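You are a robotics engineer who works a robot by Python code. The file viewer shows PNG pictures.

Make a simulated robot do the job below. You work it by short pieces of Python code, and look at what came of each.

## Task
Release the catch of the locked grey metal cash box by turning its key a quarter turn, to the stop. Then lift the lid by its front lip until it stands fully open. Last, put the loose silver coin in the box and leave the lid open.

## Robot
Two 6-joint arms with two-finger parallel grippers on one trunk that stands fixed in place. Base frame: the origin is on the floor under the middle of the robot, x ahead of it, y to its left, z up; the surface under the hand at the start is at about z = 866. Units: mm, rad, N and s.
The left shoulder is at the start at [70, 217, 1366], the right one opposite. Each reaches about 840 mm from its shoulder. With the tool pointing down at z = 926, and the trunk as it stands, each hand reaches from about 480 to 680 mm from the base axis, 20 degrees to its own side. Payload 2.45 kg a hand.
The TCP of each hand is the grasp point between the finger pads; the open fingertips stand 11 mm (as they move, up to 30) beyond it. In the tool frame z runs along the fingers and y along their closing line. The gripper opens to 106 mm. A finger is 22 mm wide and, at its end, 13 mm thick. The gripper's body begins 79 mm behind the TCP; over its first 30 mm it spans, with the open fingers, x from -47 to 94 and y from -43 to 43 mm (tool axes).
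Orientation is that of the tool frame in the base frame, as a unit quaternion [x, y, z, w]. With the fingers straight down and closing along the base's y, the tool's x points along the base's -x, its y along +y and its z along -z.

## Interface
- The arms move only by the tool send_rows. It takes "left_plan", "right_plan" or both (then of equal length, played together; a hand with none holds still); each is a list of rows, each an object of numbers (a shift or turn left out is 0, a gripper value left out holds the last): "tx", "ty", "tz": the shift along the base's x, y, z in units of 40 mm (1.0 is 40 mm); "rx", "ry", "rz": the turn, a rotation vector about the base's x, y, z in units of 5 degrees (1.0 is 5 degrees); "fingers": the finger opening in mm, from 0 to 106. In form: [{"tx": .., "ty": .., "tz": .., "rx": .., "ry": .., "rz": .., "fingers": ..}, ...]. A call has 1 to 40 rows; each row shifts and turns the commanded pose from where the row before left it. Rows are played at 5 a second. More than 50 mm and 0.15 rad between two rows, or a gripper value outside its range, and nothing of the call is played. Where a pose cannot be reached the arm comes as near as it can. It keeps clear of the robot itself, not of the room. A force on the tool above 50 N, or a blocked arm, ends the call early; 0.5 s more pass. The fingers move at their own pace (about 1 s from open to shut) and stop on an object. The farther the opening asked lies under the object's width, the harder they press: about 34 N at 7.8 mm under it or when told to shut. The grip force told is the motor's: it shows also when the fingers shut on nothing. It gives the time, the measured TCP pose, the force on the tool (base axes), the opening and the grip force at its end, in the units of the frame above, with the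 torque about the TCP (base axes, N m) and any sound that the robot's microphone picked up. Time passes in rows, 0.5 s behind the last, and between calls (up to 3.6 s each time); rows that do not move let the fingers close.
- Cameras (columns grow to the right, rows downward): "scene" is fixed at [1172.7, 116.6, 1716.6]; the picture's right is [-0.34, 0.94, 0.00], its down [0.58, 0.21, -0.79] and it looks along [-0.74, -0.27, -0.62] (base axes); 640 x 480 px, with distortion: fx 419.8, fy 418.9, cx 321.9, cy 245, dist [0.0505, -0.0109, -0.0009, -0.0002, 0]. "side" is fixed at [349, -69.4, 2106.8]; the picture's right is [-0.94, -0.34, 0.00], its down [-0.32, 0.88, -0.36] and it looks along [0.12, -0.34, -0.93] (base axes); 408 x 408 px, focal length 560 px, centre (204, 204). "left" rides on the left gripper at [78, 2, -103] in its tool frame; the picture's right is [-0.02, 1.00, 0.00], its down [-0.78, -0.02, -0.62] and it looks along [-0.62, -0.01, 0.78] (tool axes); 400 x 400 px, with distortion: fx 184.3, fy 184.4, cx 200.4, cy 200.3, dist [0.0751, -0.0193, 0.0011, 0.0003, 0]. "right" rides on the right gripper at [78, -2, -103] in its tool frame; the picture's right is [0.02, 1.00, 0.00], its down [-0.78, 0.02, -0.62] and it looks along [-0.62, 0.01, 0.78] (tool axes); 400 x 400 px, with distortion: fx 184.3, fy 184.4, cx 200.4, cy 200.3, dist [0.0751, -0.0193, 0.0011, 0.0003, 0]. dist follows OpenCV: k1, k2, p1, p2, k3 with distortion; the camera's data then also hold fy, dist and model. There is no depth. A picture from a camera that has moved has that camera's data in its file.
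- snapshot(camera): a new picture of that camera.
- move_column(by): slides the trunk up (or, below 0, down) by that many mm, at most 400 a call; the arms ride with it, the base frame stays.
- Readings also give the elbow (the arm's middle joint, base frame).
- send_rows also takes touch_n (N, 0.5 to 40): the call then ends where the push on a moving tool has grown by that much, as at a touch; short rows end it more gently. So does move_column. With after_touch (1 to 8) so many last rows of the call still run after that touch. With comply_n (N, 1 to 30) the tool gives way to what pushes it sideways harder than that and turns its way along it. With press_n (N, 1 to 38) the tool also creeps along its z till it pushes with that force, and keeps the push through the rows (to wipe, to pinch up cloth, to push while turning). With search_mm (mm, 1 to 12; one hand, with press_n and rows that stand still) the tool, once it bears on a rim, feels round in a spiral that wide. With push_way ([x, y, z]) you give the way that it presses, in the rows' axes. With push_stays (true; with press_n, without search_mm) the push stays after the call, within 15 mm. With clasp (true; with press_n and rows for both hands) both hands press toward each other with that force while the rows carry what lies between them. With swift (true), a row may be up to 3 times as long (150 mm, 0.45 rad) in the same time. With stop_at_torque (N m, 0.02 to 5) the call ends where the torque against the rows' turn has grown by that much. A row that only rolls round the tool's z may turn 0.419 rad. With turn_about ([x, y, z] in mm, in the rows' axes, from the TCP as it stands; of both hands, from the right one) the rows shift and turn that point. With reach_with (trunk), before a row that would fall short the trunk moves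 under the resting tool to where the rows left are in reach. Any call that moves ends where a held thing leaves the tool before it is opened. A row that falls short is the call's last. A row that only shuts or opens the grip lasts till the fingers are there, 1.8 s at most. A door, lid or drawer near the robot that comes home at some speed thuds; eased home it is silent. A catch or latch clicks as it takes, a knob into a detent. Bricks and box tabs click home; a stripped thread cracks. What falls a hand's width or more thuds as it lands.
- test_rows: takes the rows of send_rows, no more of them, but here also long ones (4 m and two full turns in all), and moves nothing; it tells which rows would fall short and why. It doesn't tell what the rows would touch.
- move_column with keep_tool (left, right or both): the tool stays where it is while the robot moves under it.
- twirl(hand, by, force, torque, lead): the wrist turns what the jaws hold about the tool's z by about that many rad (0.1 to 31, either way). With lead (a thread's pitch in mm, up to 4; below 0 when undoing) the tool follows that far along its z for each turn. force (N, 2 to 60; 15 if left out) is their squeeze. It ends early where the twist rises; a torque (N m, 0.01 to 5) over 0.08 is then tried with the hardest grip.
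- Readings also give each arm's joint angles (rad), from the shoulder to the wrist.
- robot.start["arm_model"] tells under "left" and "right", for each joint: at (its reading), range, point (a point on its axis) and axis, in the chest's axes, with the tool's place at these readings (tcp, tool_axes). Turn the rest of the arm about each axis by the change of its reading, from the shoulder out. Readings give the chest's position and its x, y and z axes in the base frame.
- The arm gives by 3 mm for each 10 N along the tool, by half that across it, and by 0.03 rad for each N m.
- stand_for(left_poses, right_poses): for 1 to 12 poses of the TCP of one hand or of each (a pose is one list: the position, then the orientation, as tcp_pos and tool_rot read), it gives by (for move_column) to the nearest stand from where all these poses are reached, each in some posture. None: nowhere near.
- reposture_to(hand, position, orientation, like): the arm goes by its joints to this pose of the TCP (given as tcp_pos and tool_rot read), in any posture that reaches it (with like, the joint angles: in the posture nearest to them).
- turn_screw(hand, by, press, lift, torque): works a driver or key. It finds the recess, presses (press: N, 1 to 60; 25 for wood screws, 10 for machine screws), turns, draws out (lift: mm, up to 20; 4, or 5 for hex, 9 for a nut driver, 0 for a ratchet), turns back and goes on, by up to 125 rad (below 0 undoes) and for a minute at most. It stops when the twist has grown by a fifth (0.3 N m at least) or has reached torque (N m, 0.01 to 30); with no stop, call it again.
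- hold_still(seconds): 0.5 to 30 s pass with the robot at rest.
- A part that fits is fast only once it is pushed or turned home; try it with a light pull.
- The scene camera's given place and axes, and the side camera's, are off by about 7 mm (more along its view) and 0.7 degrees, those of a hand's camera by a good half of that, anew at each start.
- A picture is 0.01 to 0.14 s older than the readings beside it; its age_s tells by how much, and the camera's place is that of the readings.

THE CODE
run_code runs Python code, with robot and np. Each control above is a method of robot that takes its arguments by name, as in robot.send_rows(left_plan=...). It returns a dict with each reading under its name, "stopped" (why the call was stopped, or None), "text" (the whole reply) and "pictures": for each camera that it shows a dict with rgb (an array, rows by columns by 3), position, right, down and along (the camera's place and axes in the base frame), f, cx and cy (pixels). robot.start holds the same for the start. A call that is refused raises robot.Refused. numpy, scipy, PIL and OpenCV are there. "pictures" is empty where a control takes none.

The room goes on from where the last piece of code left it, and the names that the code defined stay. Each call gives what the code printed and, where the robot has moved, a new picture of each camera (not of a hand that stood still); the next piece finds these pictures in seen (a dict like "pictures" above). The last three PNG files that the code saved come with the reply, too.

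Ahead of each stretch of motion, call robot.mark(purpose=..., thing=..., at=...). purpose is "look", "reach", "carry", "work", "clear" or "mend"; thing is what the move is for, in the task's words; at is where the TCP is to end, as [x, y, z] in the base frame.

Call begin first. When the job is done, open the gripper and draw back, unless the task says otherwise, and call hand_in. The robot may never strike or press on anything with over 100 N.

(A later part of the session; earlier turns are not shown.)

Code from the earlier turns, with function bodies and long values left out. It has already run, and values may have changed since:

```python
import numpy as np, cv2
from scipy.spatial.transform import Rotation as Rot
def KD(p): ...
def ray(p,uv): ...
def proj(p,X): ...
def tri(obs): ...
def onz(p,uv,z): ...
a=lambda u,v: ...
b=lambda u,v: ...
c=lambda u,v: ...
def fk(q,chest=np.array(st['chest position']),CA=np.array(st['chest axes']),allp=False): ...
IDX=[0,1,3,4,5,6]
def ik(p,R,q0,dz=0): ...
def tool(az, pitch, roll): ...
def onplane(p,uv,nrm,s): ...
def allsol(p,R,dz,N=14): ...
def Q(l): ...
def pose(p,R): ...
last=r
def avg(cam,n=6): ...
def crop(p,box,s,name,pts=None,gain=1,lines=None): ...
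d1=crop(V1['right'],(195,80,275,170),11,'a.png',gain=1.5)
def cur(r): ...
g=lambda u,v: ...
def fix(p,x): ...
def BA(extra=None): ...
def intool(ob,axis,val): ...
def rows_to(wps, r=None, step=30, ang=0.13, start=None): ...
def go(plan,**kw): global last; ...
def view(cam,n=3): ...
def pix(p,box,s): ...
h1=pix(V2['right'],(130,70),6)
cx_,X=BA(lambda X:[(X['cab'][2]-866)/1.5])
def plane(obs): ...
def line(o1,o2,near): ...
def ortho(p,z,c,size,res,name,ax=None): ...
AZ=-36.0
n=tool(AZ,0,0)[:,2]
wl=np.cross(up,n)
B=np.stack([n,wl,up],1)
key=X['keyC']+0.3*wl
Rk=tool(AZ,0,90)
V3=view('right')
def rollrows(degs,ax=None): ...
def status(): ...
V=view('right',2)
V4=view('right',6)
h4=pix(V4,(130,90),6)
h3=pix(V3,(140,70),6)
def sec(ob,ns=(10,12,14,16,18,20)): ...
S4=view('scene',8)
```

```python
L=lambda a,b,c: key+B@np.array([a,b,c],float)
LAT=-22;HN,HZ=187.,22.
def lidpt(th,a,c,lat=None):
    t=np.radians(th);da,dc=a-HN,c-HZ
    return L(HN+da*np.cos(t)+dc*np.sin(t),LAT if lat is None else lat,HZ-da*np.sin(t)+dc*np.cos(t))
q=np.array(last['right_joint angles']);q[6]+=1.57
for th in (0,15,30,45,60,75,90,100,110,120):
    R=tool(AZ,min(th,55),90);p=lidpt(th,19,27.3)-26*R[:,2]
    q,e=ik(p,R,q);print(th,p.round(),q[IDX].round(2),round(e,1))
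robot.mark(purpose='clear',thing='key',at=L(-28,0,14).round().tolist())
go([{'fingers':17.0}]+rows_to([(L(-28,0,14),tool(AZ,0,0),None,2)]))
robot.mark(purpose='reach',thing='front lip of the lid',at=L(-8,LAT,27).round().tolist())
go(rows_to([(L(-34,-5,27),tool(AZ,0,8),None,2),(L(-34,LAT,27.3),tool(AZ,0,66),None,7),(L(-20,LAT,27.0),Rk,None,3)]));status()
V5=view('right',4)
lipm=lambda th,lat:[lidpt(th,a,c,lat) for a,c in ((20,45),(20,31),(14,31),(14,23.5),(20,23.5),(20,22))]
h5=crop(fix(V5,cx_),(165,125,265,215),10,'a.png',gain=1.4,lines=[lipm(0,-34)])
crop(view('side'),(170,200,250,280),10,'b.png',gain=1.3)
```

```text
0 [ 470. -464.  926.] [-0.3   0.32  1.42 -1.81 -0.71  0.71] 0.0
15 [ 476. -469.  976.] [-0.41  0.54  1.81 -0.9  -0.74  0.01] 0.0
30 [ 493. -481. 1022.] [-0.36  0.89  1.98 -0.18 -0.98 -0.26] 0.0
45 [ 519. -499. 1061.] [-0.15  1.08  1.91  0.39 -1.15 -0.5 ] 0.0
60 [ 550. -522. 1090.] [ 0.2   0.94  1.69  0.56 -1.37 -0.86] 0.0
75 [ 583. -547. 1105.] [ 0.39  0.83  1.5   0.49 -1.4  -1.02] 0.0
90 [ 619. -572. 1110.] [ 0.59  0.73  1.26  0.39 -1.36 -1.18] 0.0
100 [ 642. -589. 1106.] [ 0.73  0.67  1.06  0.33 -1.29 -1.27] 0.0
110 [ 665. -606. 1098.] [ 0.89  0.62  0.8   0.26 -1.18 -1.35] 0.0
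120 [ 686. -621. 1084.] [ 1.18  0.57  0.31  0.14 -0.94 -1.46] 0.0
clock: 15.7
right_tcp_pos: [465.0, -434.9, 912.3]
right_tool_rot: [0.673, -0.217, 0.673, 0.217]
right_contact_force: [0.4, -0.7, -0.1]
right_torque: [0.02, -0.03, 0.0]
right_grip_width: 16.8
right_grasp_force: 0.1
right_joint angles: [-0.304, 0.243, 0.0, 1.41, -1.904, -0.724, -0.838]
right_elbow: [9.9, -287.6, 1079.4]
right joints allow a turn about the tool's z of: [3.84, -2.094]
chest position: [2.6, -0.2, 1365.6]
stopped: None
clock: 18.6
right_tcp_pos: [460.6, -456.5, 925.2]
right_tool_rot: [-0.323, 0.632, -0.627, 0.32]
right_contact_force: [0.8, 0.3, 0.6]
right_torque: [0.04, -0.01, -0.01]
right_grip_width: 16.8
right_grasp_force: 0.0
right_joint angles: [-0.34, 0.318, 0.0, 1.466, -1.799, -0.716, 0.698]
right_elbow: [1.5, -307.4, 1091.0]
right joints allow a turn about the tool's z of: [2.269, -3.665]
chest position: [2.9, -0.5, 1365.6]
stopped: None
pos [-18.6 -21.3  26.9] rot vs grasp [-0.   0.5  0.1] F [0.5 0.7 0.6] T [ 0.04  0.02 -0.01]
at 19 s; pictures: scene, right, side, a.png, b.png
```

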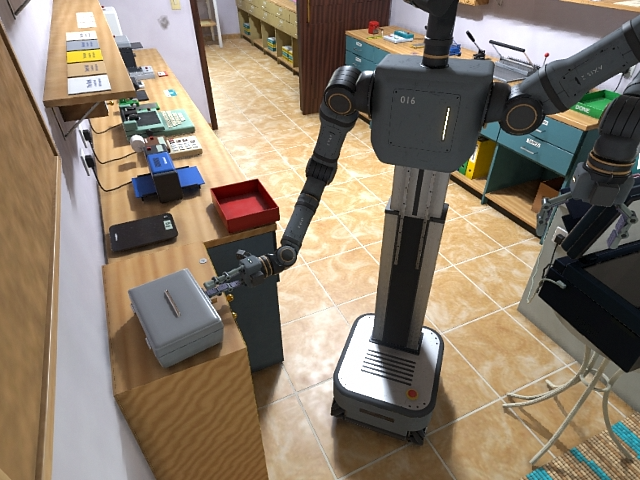

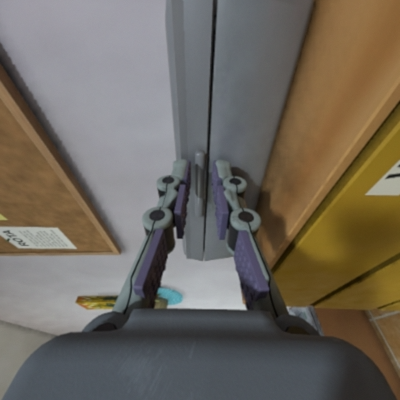

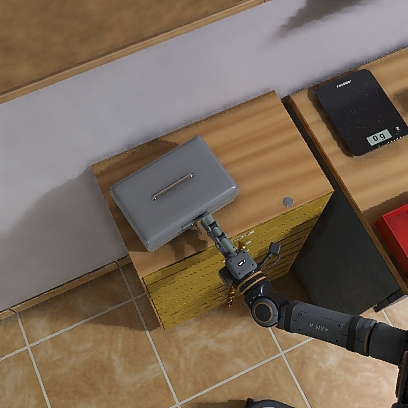

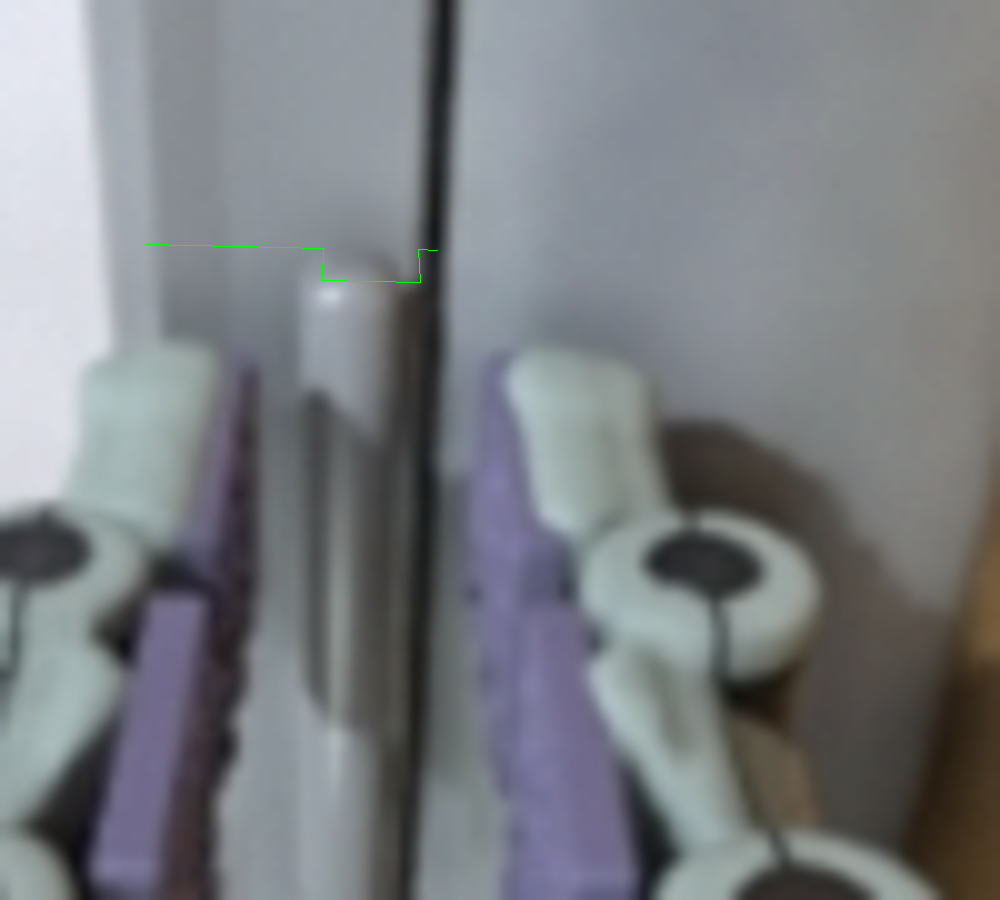

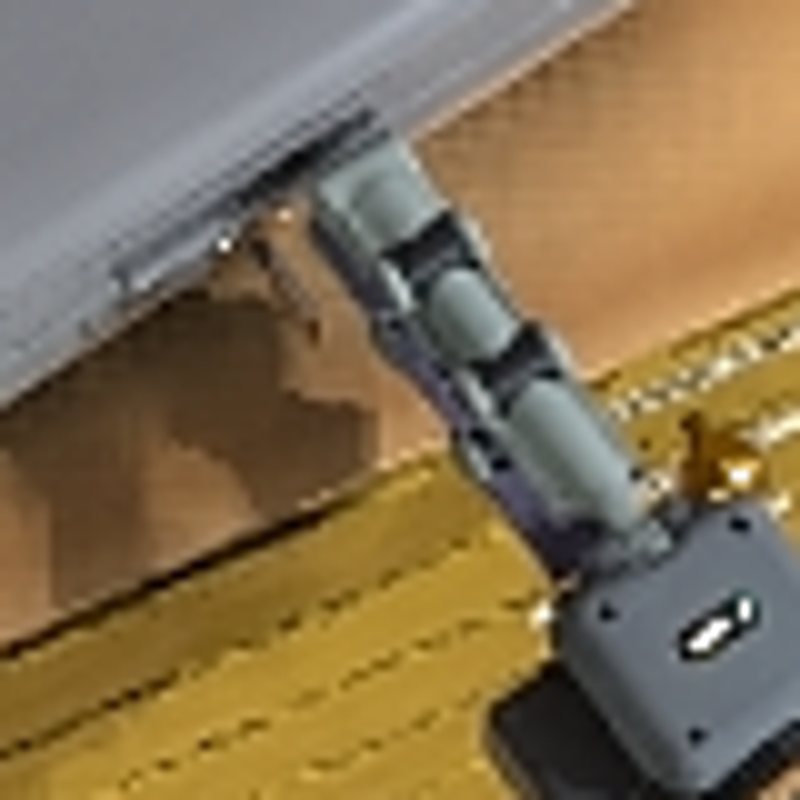

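```python
robot.mark(purpose='reach',thing='front lip of the lid',at=L(-7,LAT,28).round().tolist())
go(rows_to([(L(-11,LAT,27.8),Rk,None,2),(L(-3,LAT,27.8),Rk,None,8)]),touch_n=2.5);status()
V6=view('right',4)
h6=crop(fix(V6,cx_),(165,125,265,215),10,'a.png',gain=1.4,lines=[lipm(0,-34)])
crop(view('side'),(170,200,250,280),10,'b.png',gain=1.3)
```

```text
clock: 20.8
right_tcp_pos: [469.6, -463.3, 926.0]
right_tool_rot: [0.321, -0.629, 0.631, -0.322]
right_contact_force: [-0.1, 0.4, 0.1]
right_torque: [0.05, -0.01, 0.05]
right_grip_width: 16.8
right_grasp_force: 0.1
right_joint angles: [-0.311, 0.326, 0.0, 1.433, -1.812, -0.716, 0.719]
right_elbow: [13.0, -310.1, 1088.8]
right joints allow a turn about the tool's z of: [2.269, -3.665]
chest position: [2.8, -0.5, 1365.6]
stopped in row 8 (right hand): the force on the tool changed by as much as was asked; the commanded pose now lies on the row's line, as far along as the tool got
stopped: stopped in row 8 (right hand): the force on the tool changed by as much as was asked; the commanded pose now lies on the row's line, as far along as the tool got
pos [ -7.4 -21.6  27.7] rot vs grasp [-0.  -0.2  0.1] F [-0.3  0.3  0.1] T [0.05 0.02 0.05]
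at 21 s; pictures: scene, right, side, a.png, b.png
```

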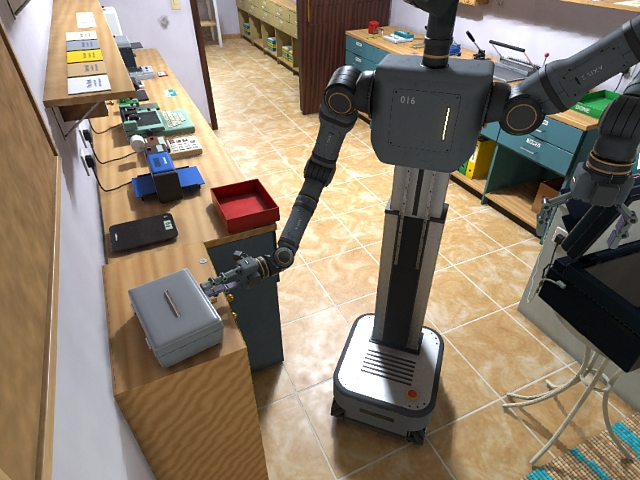

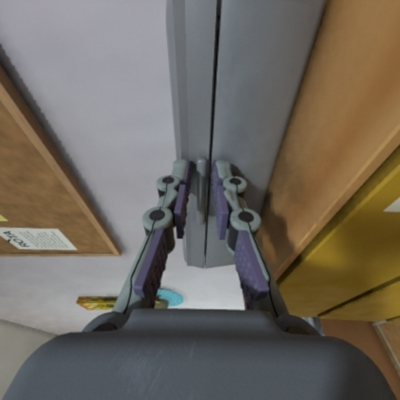

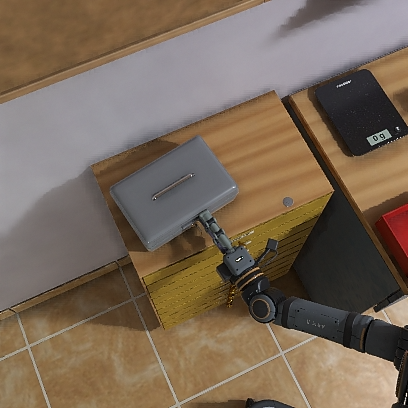

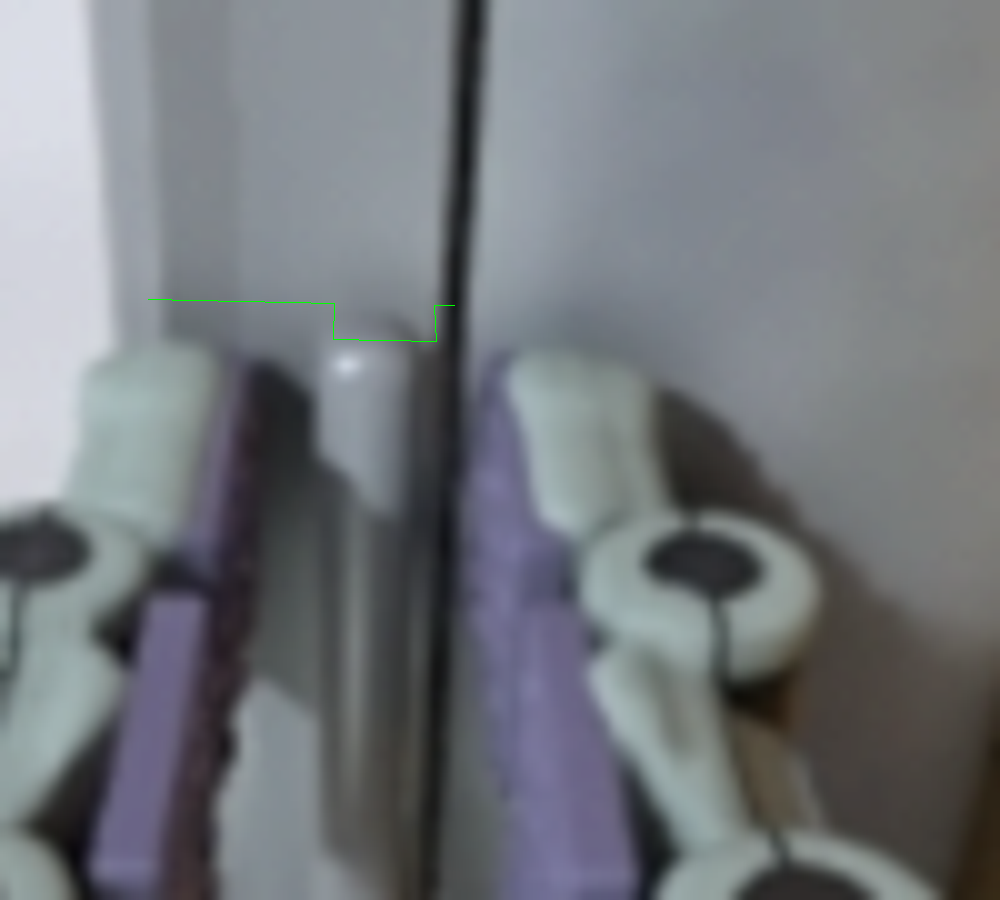

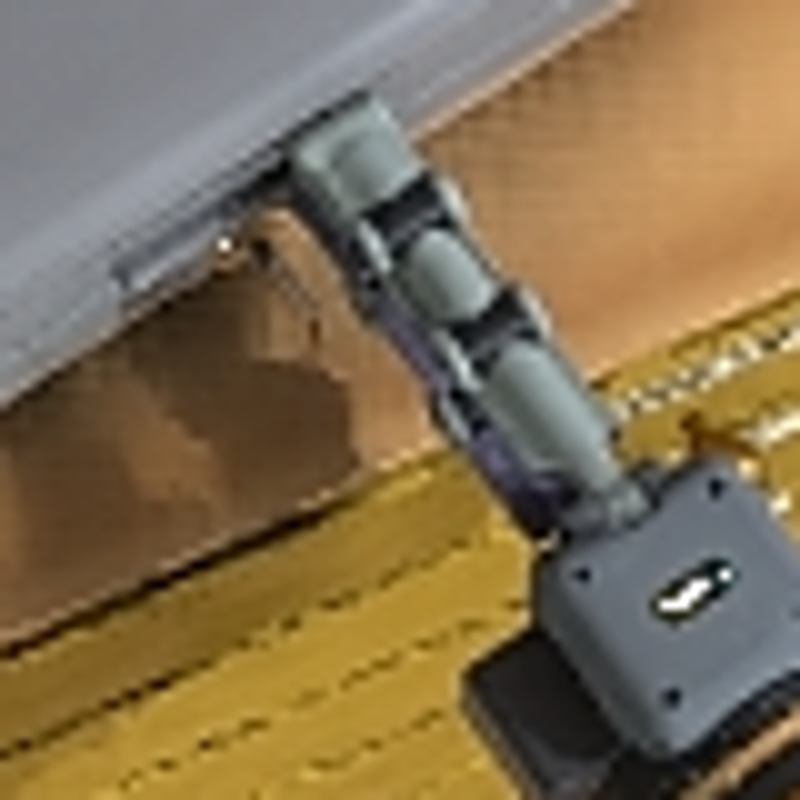

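```python
go([{'fingers':3.0}]);status()
pg,Rg=cur(last)
Hh=L(HN,LAT,HZ)
def arcpose(th):
    Q_=Rot.from_rotvec(wl*np.radians(th)).as_matrix();return Hh+Q_@(pg-Hh),Q_@Rg
if last['right_grip_width']>4.5 and np.linalg.norm(last['right_contact_force'])<8:
    robot.mark(purpose='work',thing='lid, by its front lip',at=arcpose(12)[0].round().tolist())
    go(rollrows([.6,1,1.4,1.5,1.5,1.5,1.5,1.5,1.5],wl),turn_about=(Hh-pg).tolist(),touch_n=9);status()
V7=view('right',3)
h7=crop(fix(V7,cx_),(165,125,265,215),10,'a.png',gain=1.4,lines=[lipm(12,-34)])
crop(view('side'),(100,120,280,300),5,'b.png',gain=1.3)
```

```text
clock: 21.6
right_tcp_pos: [469.6, -463.4, 925.9]
right_tool_rot: [0.322, -0.629, 0.63, -0.322]
right_contact_force: [0.0, 0.3, -0.6]
right_mean force: [-0.56, 0.29, -0.18]
right_torque: [0.04, 0.07, -0.01]
right_grip_width: 7.8
right_grasp_force: 19.7
right_joint angles: [-0.312, 0.328, 0.0, 1.435, -1.808, -0.714, 0.716]
right_elbow: [13.0, -310.1, 1088.8]
right joints allow a turn about the tool's z of: [2.269, -3.665]
chest position: [2.9, -0.5, 1365.5]
stopped: None
pos [ -7.3 -21.6  27.6] rot vs grasp [-0.  -0.1  0.2] F [-0.2  0.2 -0.6] T [-0.01  0.08 -0.01]
clock: 24.1
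right_tcp_pos: [472.3, -466.6, 965.5]
right_tool_rot: [-0.352, 0.693, -0.561, 0.284]
right_contact_force: [-1.0, 1.2, -2.1]
right_torque: [0.05, 0.01, -0.12]
right_grip_width: 7.8
right_grasp_force: 19.3
right_joint angles: [-0.408, 0.487, 0.0, 1.761, -1.07, -0.707, 0.126]
right_elbow: [-6.6, -355.5, 1112.5]
right joints allow a turn about the tool's z of: [2.793, -3.142]
chest position: [2.7, -0.1, 1365.6]
stopped: None
pos [ -3.2 -22.6  67.2] rot vs grasp [-0.1 12.1 -0.2] F [-1.5  0.4 -2.1] T [ 0.03  0.04 -0.12]
at 24 s; pictures: scene, right, side, a.png, b.png
```

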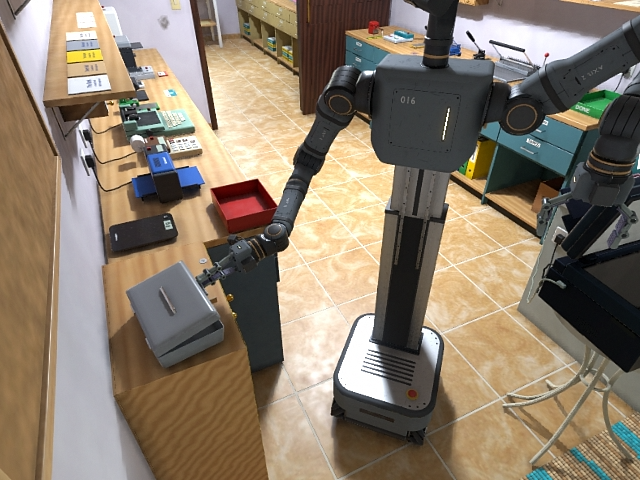

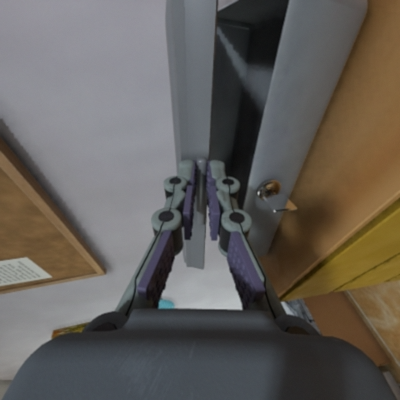

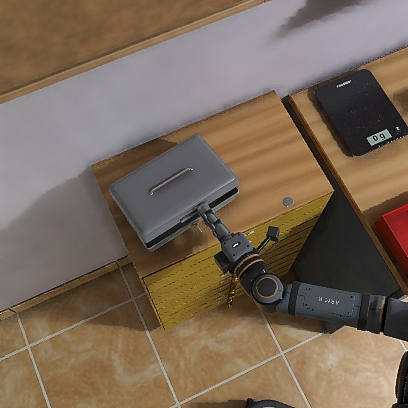

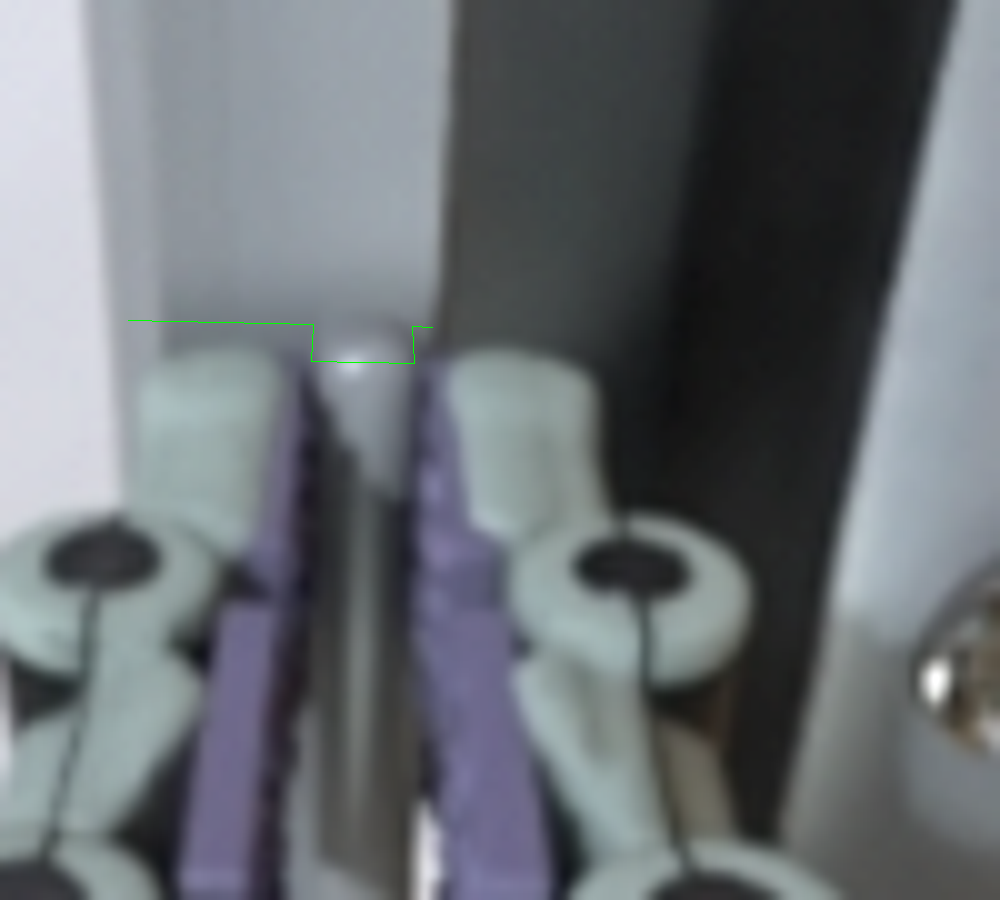

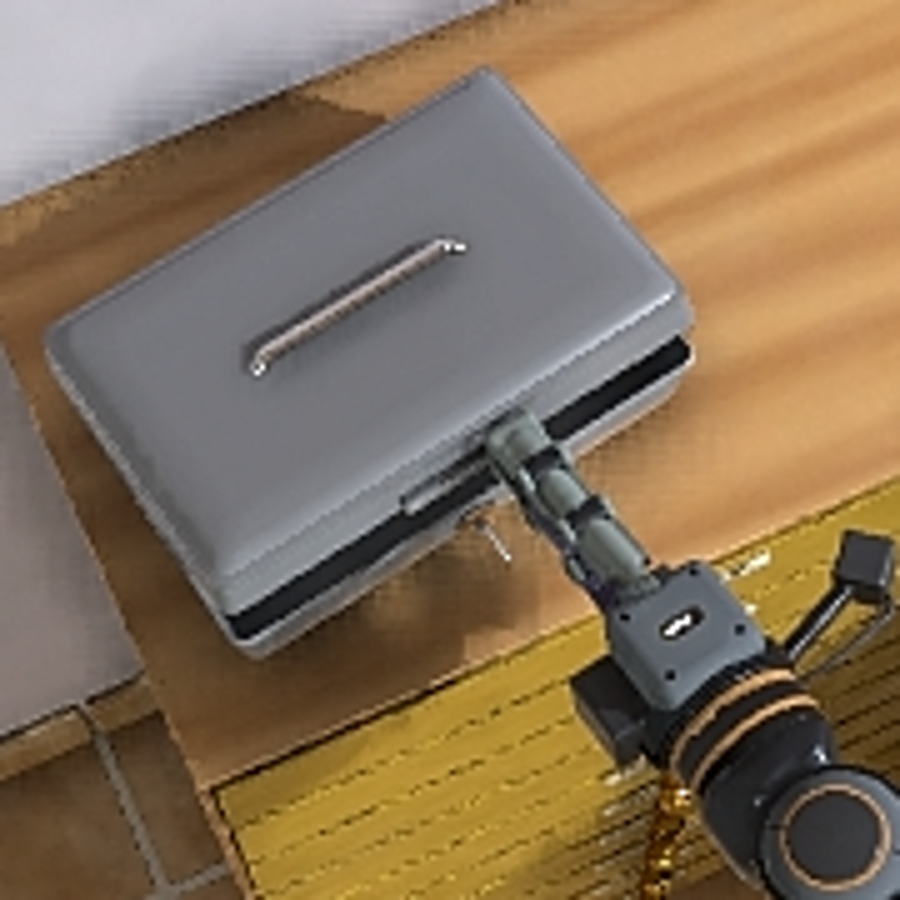

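```python
q=np.array(last['right_joint angles'])
for th in (30,45,60,70,76,80,83,86):
    q,e=ik(*arcpose(th),q);print(th,q[IDX].round(2),round(e,1))
pc,Rc=arcpose(12)
t=robot.test_rows(right_plan=rollrows([4]*17,wl),turn_about=(Hh-pc).tolist());print(t['text'])
robot.mark(purpose='work',thing='lid, by its front lip',at=arcpose(48)[0].round().tolist())
go(rollrows([3]*12,wl),turn_about=(Hh-pc).tolist(),touch_n=8);status()
print('tool F',cur(last)[1].T@last['right_contact_force'],'dev',cur(last)[1].T@(cur(last)[0]-arcpose(48)[0]))
V8=view('right',3)
crop(fix(V8,cx_),(165,125,265,215),10,'a.png',gain=1.4,lines=[lipm(48,-34)])
crop(view('side'),(100,110,280,290),5,'b.png',gain=1.3)
```

```text
30 [-0.37  0.89  1.98 -0.18 -0.98 -0.25] 0.0
45 [-0.15  1.08  1.91  0.39 -1.14 -0.5 ] 0.0
60 [ 0.29  0.89  1.62  0.59 -1.46 -0.94] 0.0
70 [ 0.62  0.74  1.29  0.5  -1.65 -1.18] 0.0
76 [ 0.84  0.67  1.01  0.4  -1.69 -1.32] 0.0
80 [ 1.02  0.62  0.75  0.29 -1.67 -1.41] 0.0
83 [ 1.26  0.58  0.38  0.16 -1.57 -1.48] 0.0
86 [ 1.38  0.58  0.19  0.1  -1.49 -1.51] 12.6
every row is in reach
clock: 29.5
right_tcp_pos: [521.8, -504.5, 1070.1]
right_tool_rot: [-0.422, 0.832, -0.322, 0.161]
right_contact_force: [-2.5, 1.5, 2.1]
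right_torque: [0.0, 0.1, -0.02]
right_grip_width: 7.8
right_grasp_force: 19.7
right_joint angles: [-0.089, 1.087, 0.0, 1.888, 0.475, -1.199, -0.559]
right_elbow: [89.9, -480.9, 1226.5]
right joints allow a turn about the tool's z of: [3.491, -2.443]
chest position: [2.6, -0.8, 1365.5]
stopped: None
pos [ 59.1 -24.2 171.8] rot vs grasp [-0.1 47.8 -0.4] F [-2.9 -0.3  2.1] T [-0.06  0.08 -0.02]
tool F [ 0.279  0.74  -3.505] dev [ 2.585  0.403 -2.6  ]
at 29 s; pictures: scene, right, side, a.png, b.png
```

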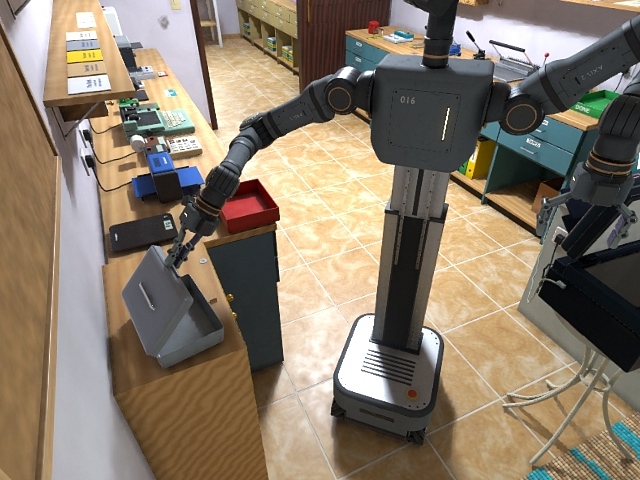

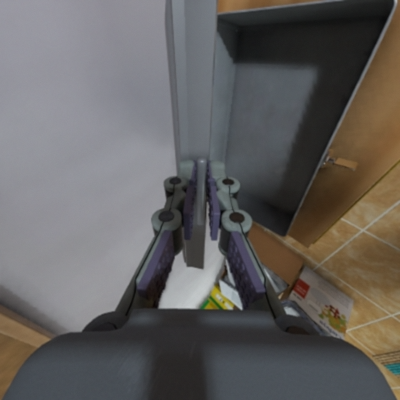

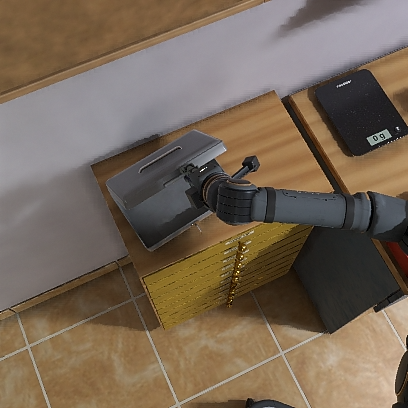

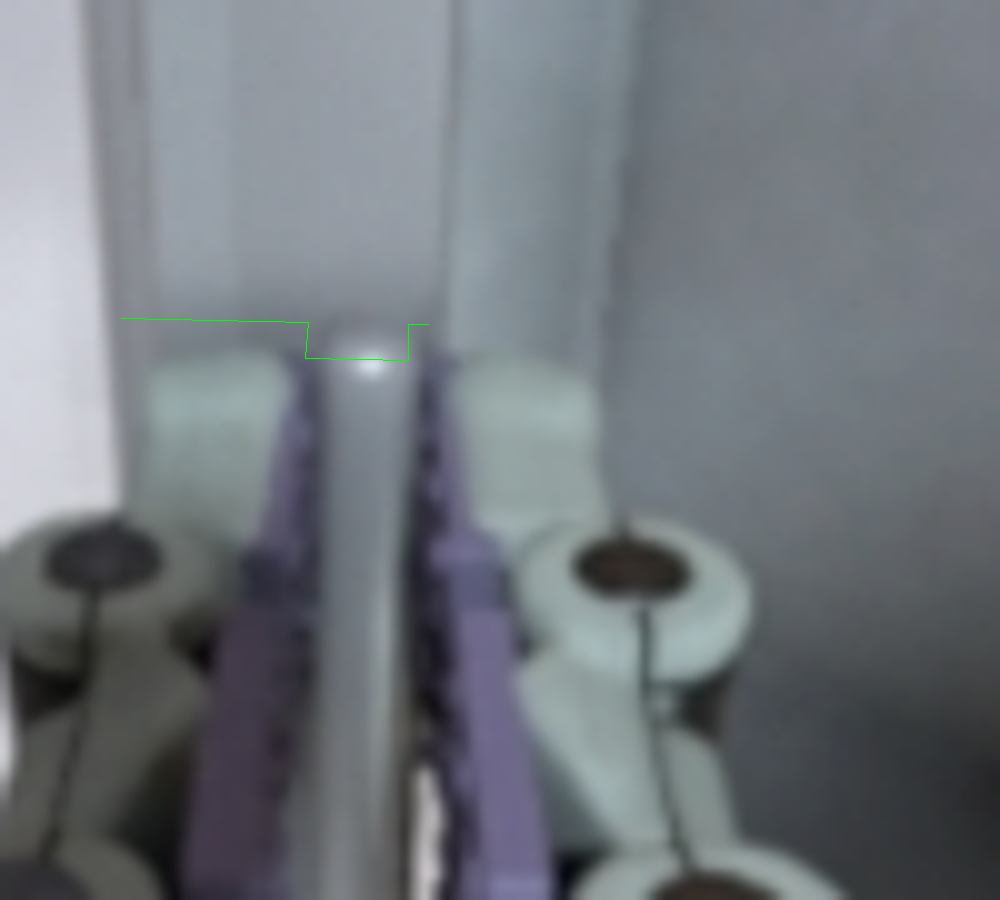

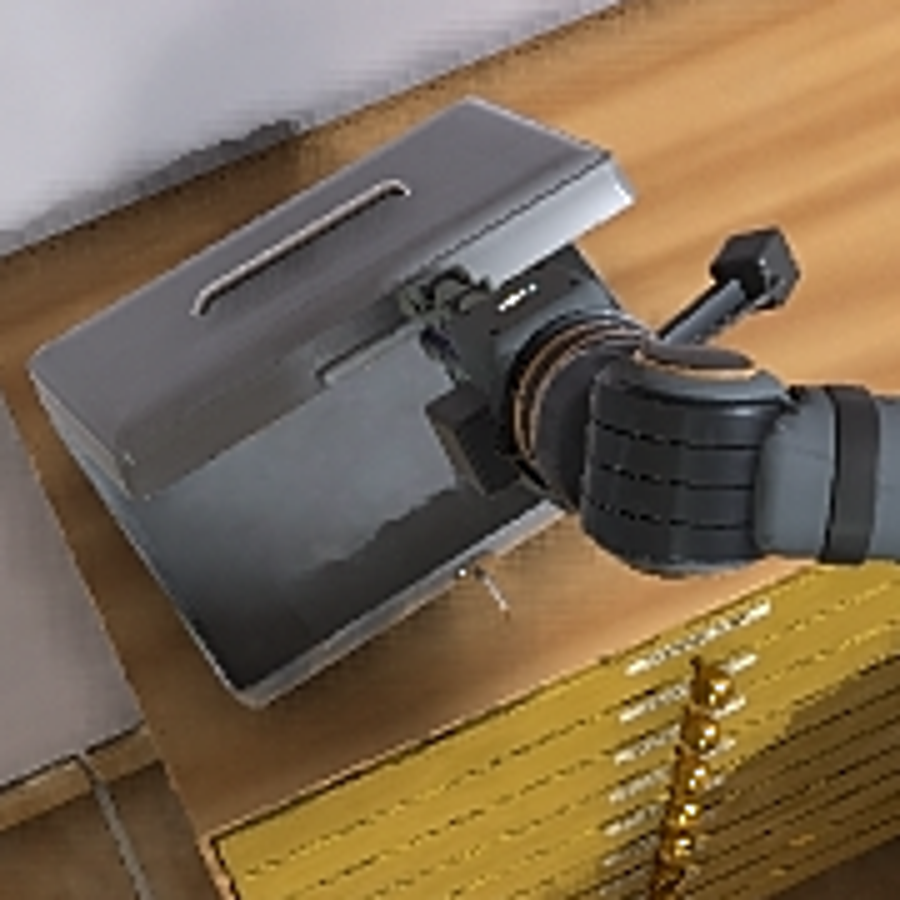

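```python
pc,Rc=arcpose(48)
rows=rollrows([3]*10,wl)
for i,r_ in enumerate(rows):
    d=-arcpose(48+3*i+1.5)[1][:,2]*0.15/40;r_.update(tx=float(d[0]),ty=float(d[1]),tz=float(d[2]))
robot.mark(purpose='work',thing='lid, by its front lip',at=arcpose(78)[0].round().tolist())
go(rows,turn_about=(Hh-pc).tolist(),touch_n=7);status()
print('tool F',cur(last)[1].T@last['right_contact_force'],'dev',cur(last)[1].T@(cur(last)[0]-arcpose(78)[0]))
V9=view('right',3)
crop(fix(V9,cx_),(165,125,265,215),10,'a.png',gain=1.4,lines=[lipm(78,-34)])
side_=lambda th,lat:[lidpt(th,a,c,lat) for a,c in ((187,22),(20,22),(20,45),(187,45),(187,22))]
base_=lambda lat:[L(a,lat,c) for a,c in ((187,21),(20,21),(20,-32),(187,-32),(187,21))]
crop(fix(view('scene'),cx_),(100,225,250,375),6,'b.png',gain=1.2,lines=[side_(78,122),base_(122)])
```

```text
clock: 34.1
right_tcp_pos: [597.0, -556.4, 1115.6]
right_tool_rot: [-0.451, 0.886, -0.097, 0.047]
right_contact_force: [0.4, 0.2, 4.9]
right_torque: [0.06, -0.05, -0.02]
right_grip_width: 7.8
right_grasp_force: 20.0
right_joint angles: [0.901, 0.656, 0.0, 0.942, 0.361, -1.71, -1.346]
right_elbow: [271.8, -396.1, 1246.4]
right joints allow a turn about the tool's z of: [4.363, -1.571]
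chest position: [3.5, -0.5, 1365.5]
stopped: None
pos [150.4 -22.  217.3] rot vs grasp [-0.2 77.6 -0.2] F [0.2 0.4 4.9] T [ 0.08 -0.01 -0.02]
tool F [-0.377 -1.251 -4.744] dev [ 0.374  0.728 -4.344]
at 34 s; pictures: scene, right, side, a.png, b.png
```

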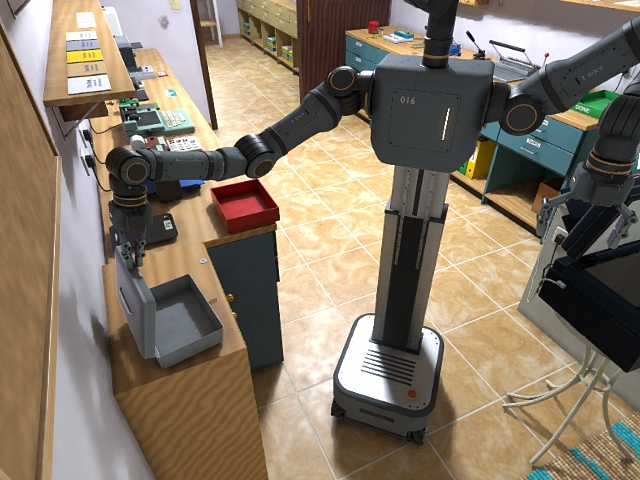

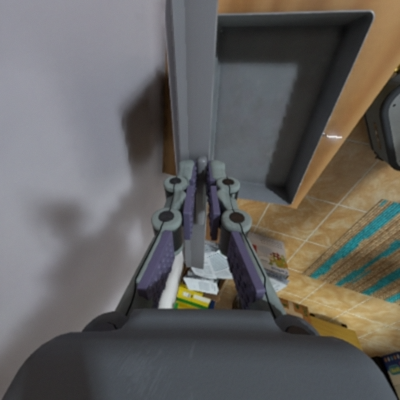

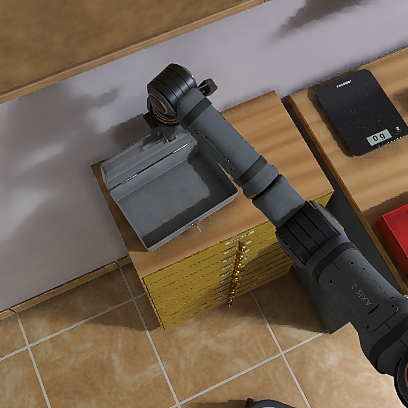

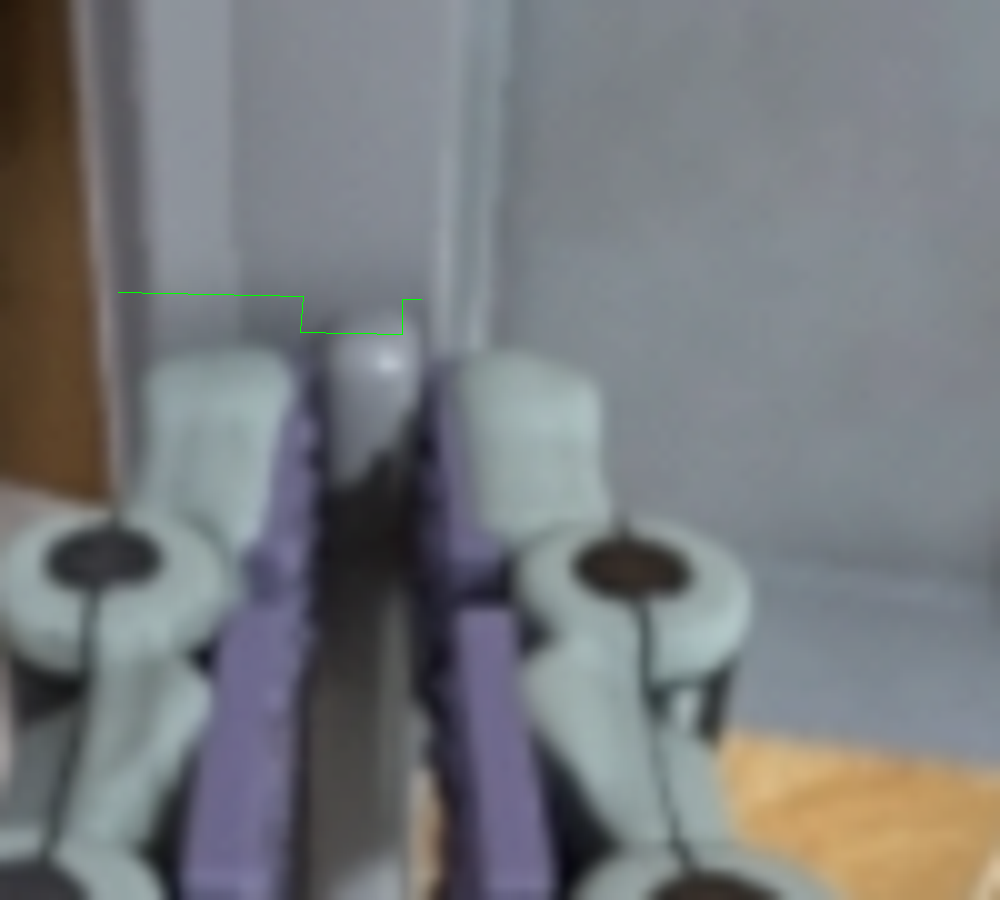

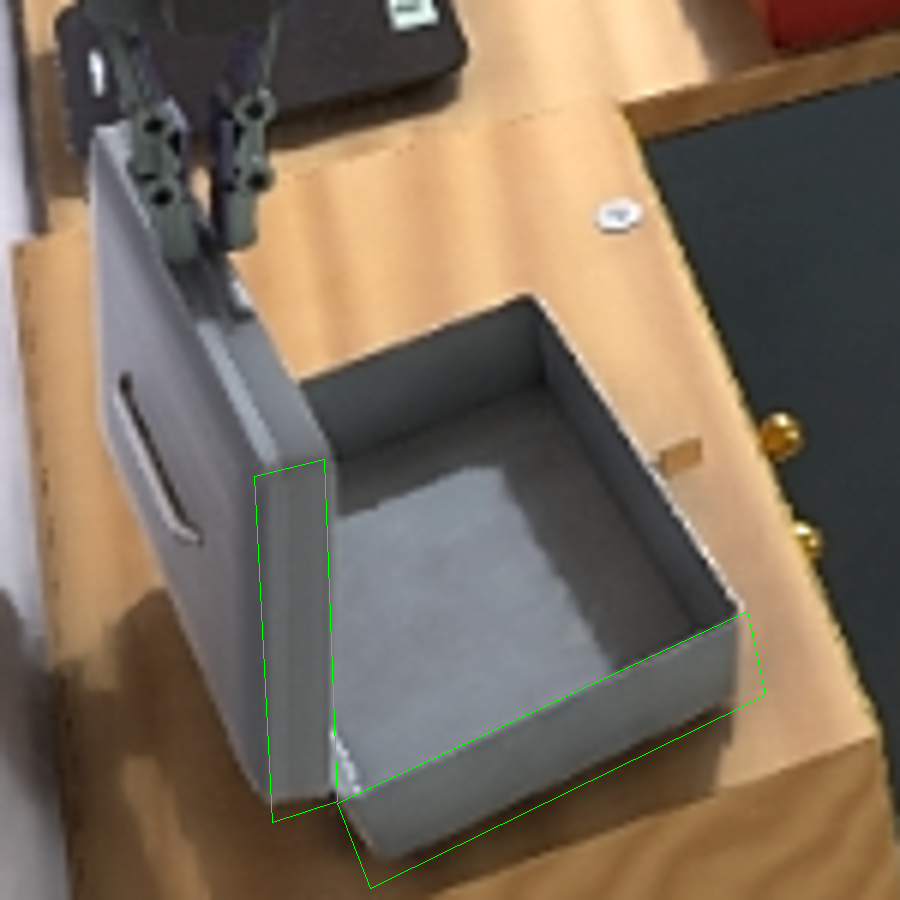

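```python
p9,R9=cur(last)
U0=p9+R9@[0,-3.9,26.5]      # corner between the lip's top and the lid's front, at 78 deg
H2=L(190,LAT,23.5)
d=-R9[:,2]*1.8/40
go([dict(tx=float(d[0]),ty=float(d[1]),tz=float(d[2]),fingers=19.0),{'fingers':19.0}]);status()
print('tool F',cur(last)[1].T@last['right_contact_force'])
V10=view('right',3)
crop(fix(V10,cx_),(165,125,265,215),10,'a.png',gain=1.4)
```

```text
clock: 36.0
right_tcp_pos: [595.7, -555.5, 1114.1]
right_tool_rot: [-0.451, 0.886, -0.097, 0.046]
right_contact_force: [-0.6, 0.7, -0.5]
right_torque: [-0.02, -0.06, -0.03]
right_grip_width: 18.7
right_grasp_force: 0.2
right_joint angles: [0.894, 0.656, 0.0, 0.953, 0.365, -1.714, -1.342]
right_elbow: [268.6, -399.0, 1242.9]
right joints allow a turn about the tool's z of: [4.363, -1.571]
chest position: [3.0, 0.0, 1366.9]
stopped: None
pos [148.9 -22.  215.8] rot vs grasp [-0.2 77.7 -0.3] F [-0.9  0.2 -0.5] T [ 0.02 -0.06 -0.03]
tool F [-0.215  0.983  0.296]
at 36 s; pictures: scene, right, side, a.png
```

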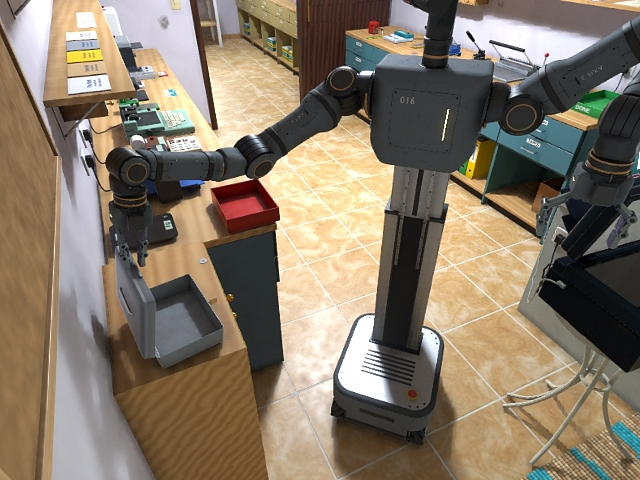

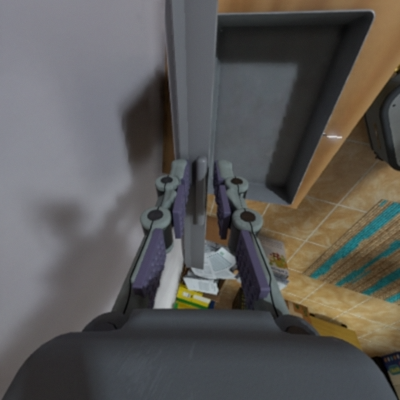

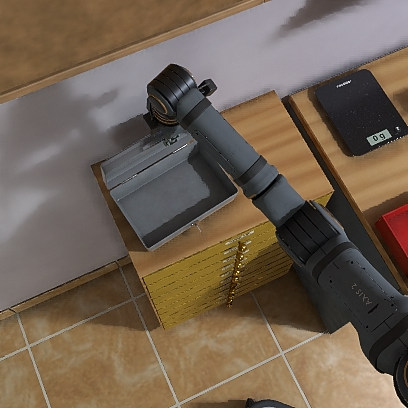

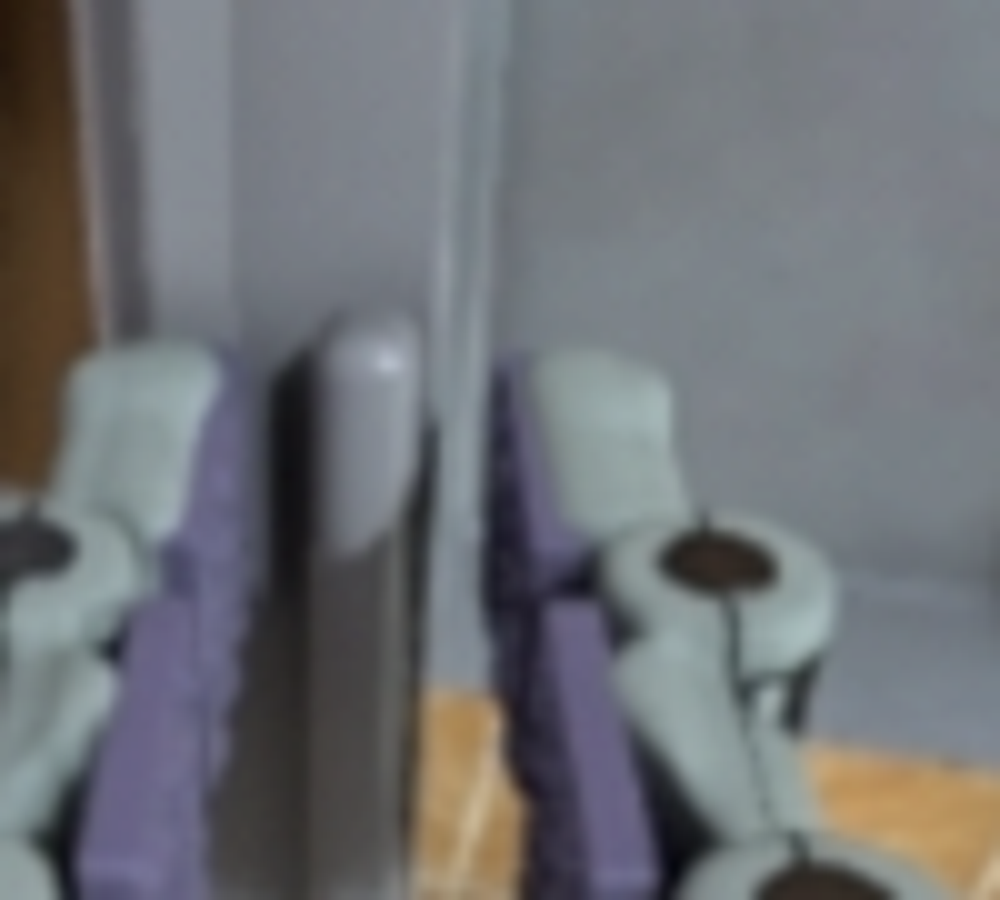

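```python
pA=p9-0.7*R9[:,2];RA=R9
uo=np.array([0,-9.35,26.5]);UA=pA+RA@uo
def cage(th,pit,rad=0):
    Qm=Rot.from_rotvec(wl*np.radians(th-78)).as_matrix();R=Rot.from_rotvec(wl*np.radians(pit-78)).as_matrix()@RA
    v=Qm@(UA-H2);return H2+v*(1+rad/np.linalg.norm(v))-R@uo,R
seq=[(78.3,74),(79,70),(80.5,67),(82.5,64.5),(85,62.5),(88,61),(91,60),(94,60),(96,60)]
plan=rows_to([(*cage(*s),None,1) for s in seq],start=(pA,RA))
print(robot.test_rows(right_plan=plan+rows_to([(*cage(104,58),None,1),(*cage(112,56),None,1)],start=cage(96,60)))['text'])
robot.mark(purpose='work',thing='lid, by its front lip',at=cage(96,60)[0].round().tolist())
go(plan,touch_n=3.5);status()
def chk(th):
    global V,S
    print('tool F',cur(last)[1].T@last['right_contact_force'])
    V=view('right',3);S=view('scene')
    crop(fix(V,cx_),(155,115,275,235),8,'a.png',gain=1.4)
    crop(fix(S,cx_),(80,225,250,375),6,'b.png',gain=1.2,lines=[side_(th,122),base_(122)])
HN,HZ=190.,23.5
chk(96);print((cur(last)[0]-cage(96,60)[0])@B)
```

```text
every row is in reach
clock: 38.9
right_tcp_pos: [634.4, -585.2, 1106.4]
right_tool_rot: [-0.439, 0.86, -0.234, 0.116]
right_contact_force: [0.6, -0.7, 1.5]
right_torque: [0.01, -0.02, -0.03]
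right_grip_width: 18.7
right_grasp_force: 0.8
right_joint angles: [0.764, 0.674, 0.0, 1.051, 0.342, -1.391, -1.288]
right_elbow: [250.6, -400.9, 1219.3]
right joints allow a turn about the tool's z of: [4.189, -1.571]
chest position: [2.9, -0.1, 1366.9]
stopped: None
pos [197.6 -23.3 208.1] rot vs grasp [-0.3 59.7 -0.2] F [ 0.9 -0.2  1.5] T [ 0.02 -0.01 -0.03]
tool F [ 0.222 -1.53  -0.842]
[ 0.052 -1.32  -3.482]
at 39 s; pictures: scene, right, side, a.png, b.png
```

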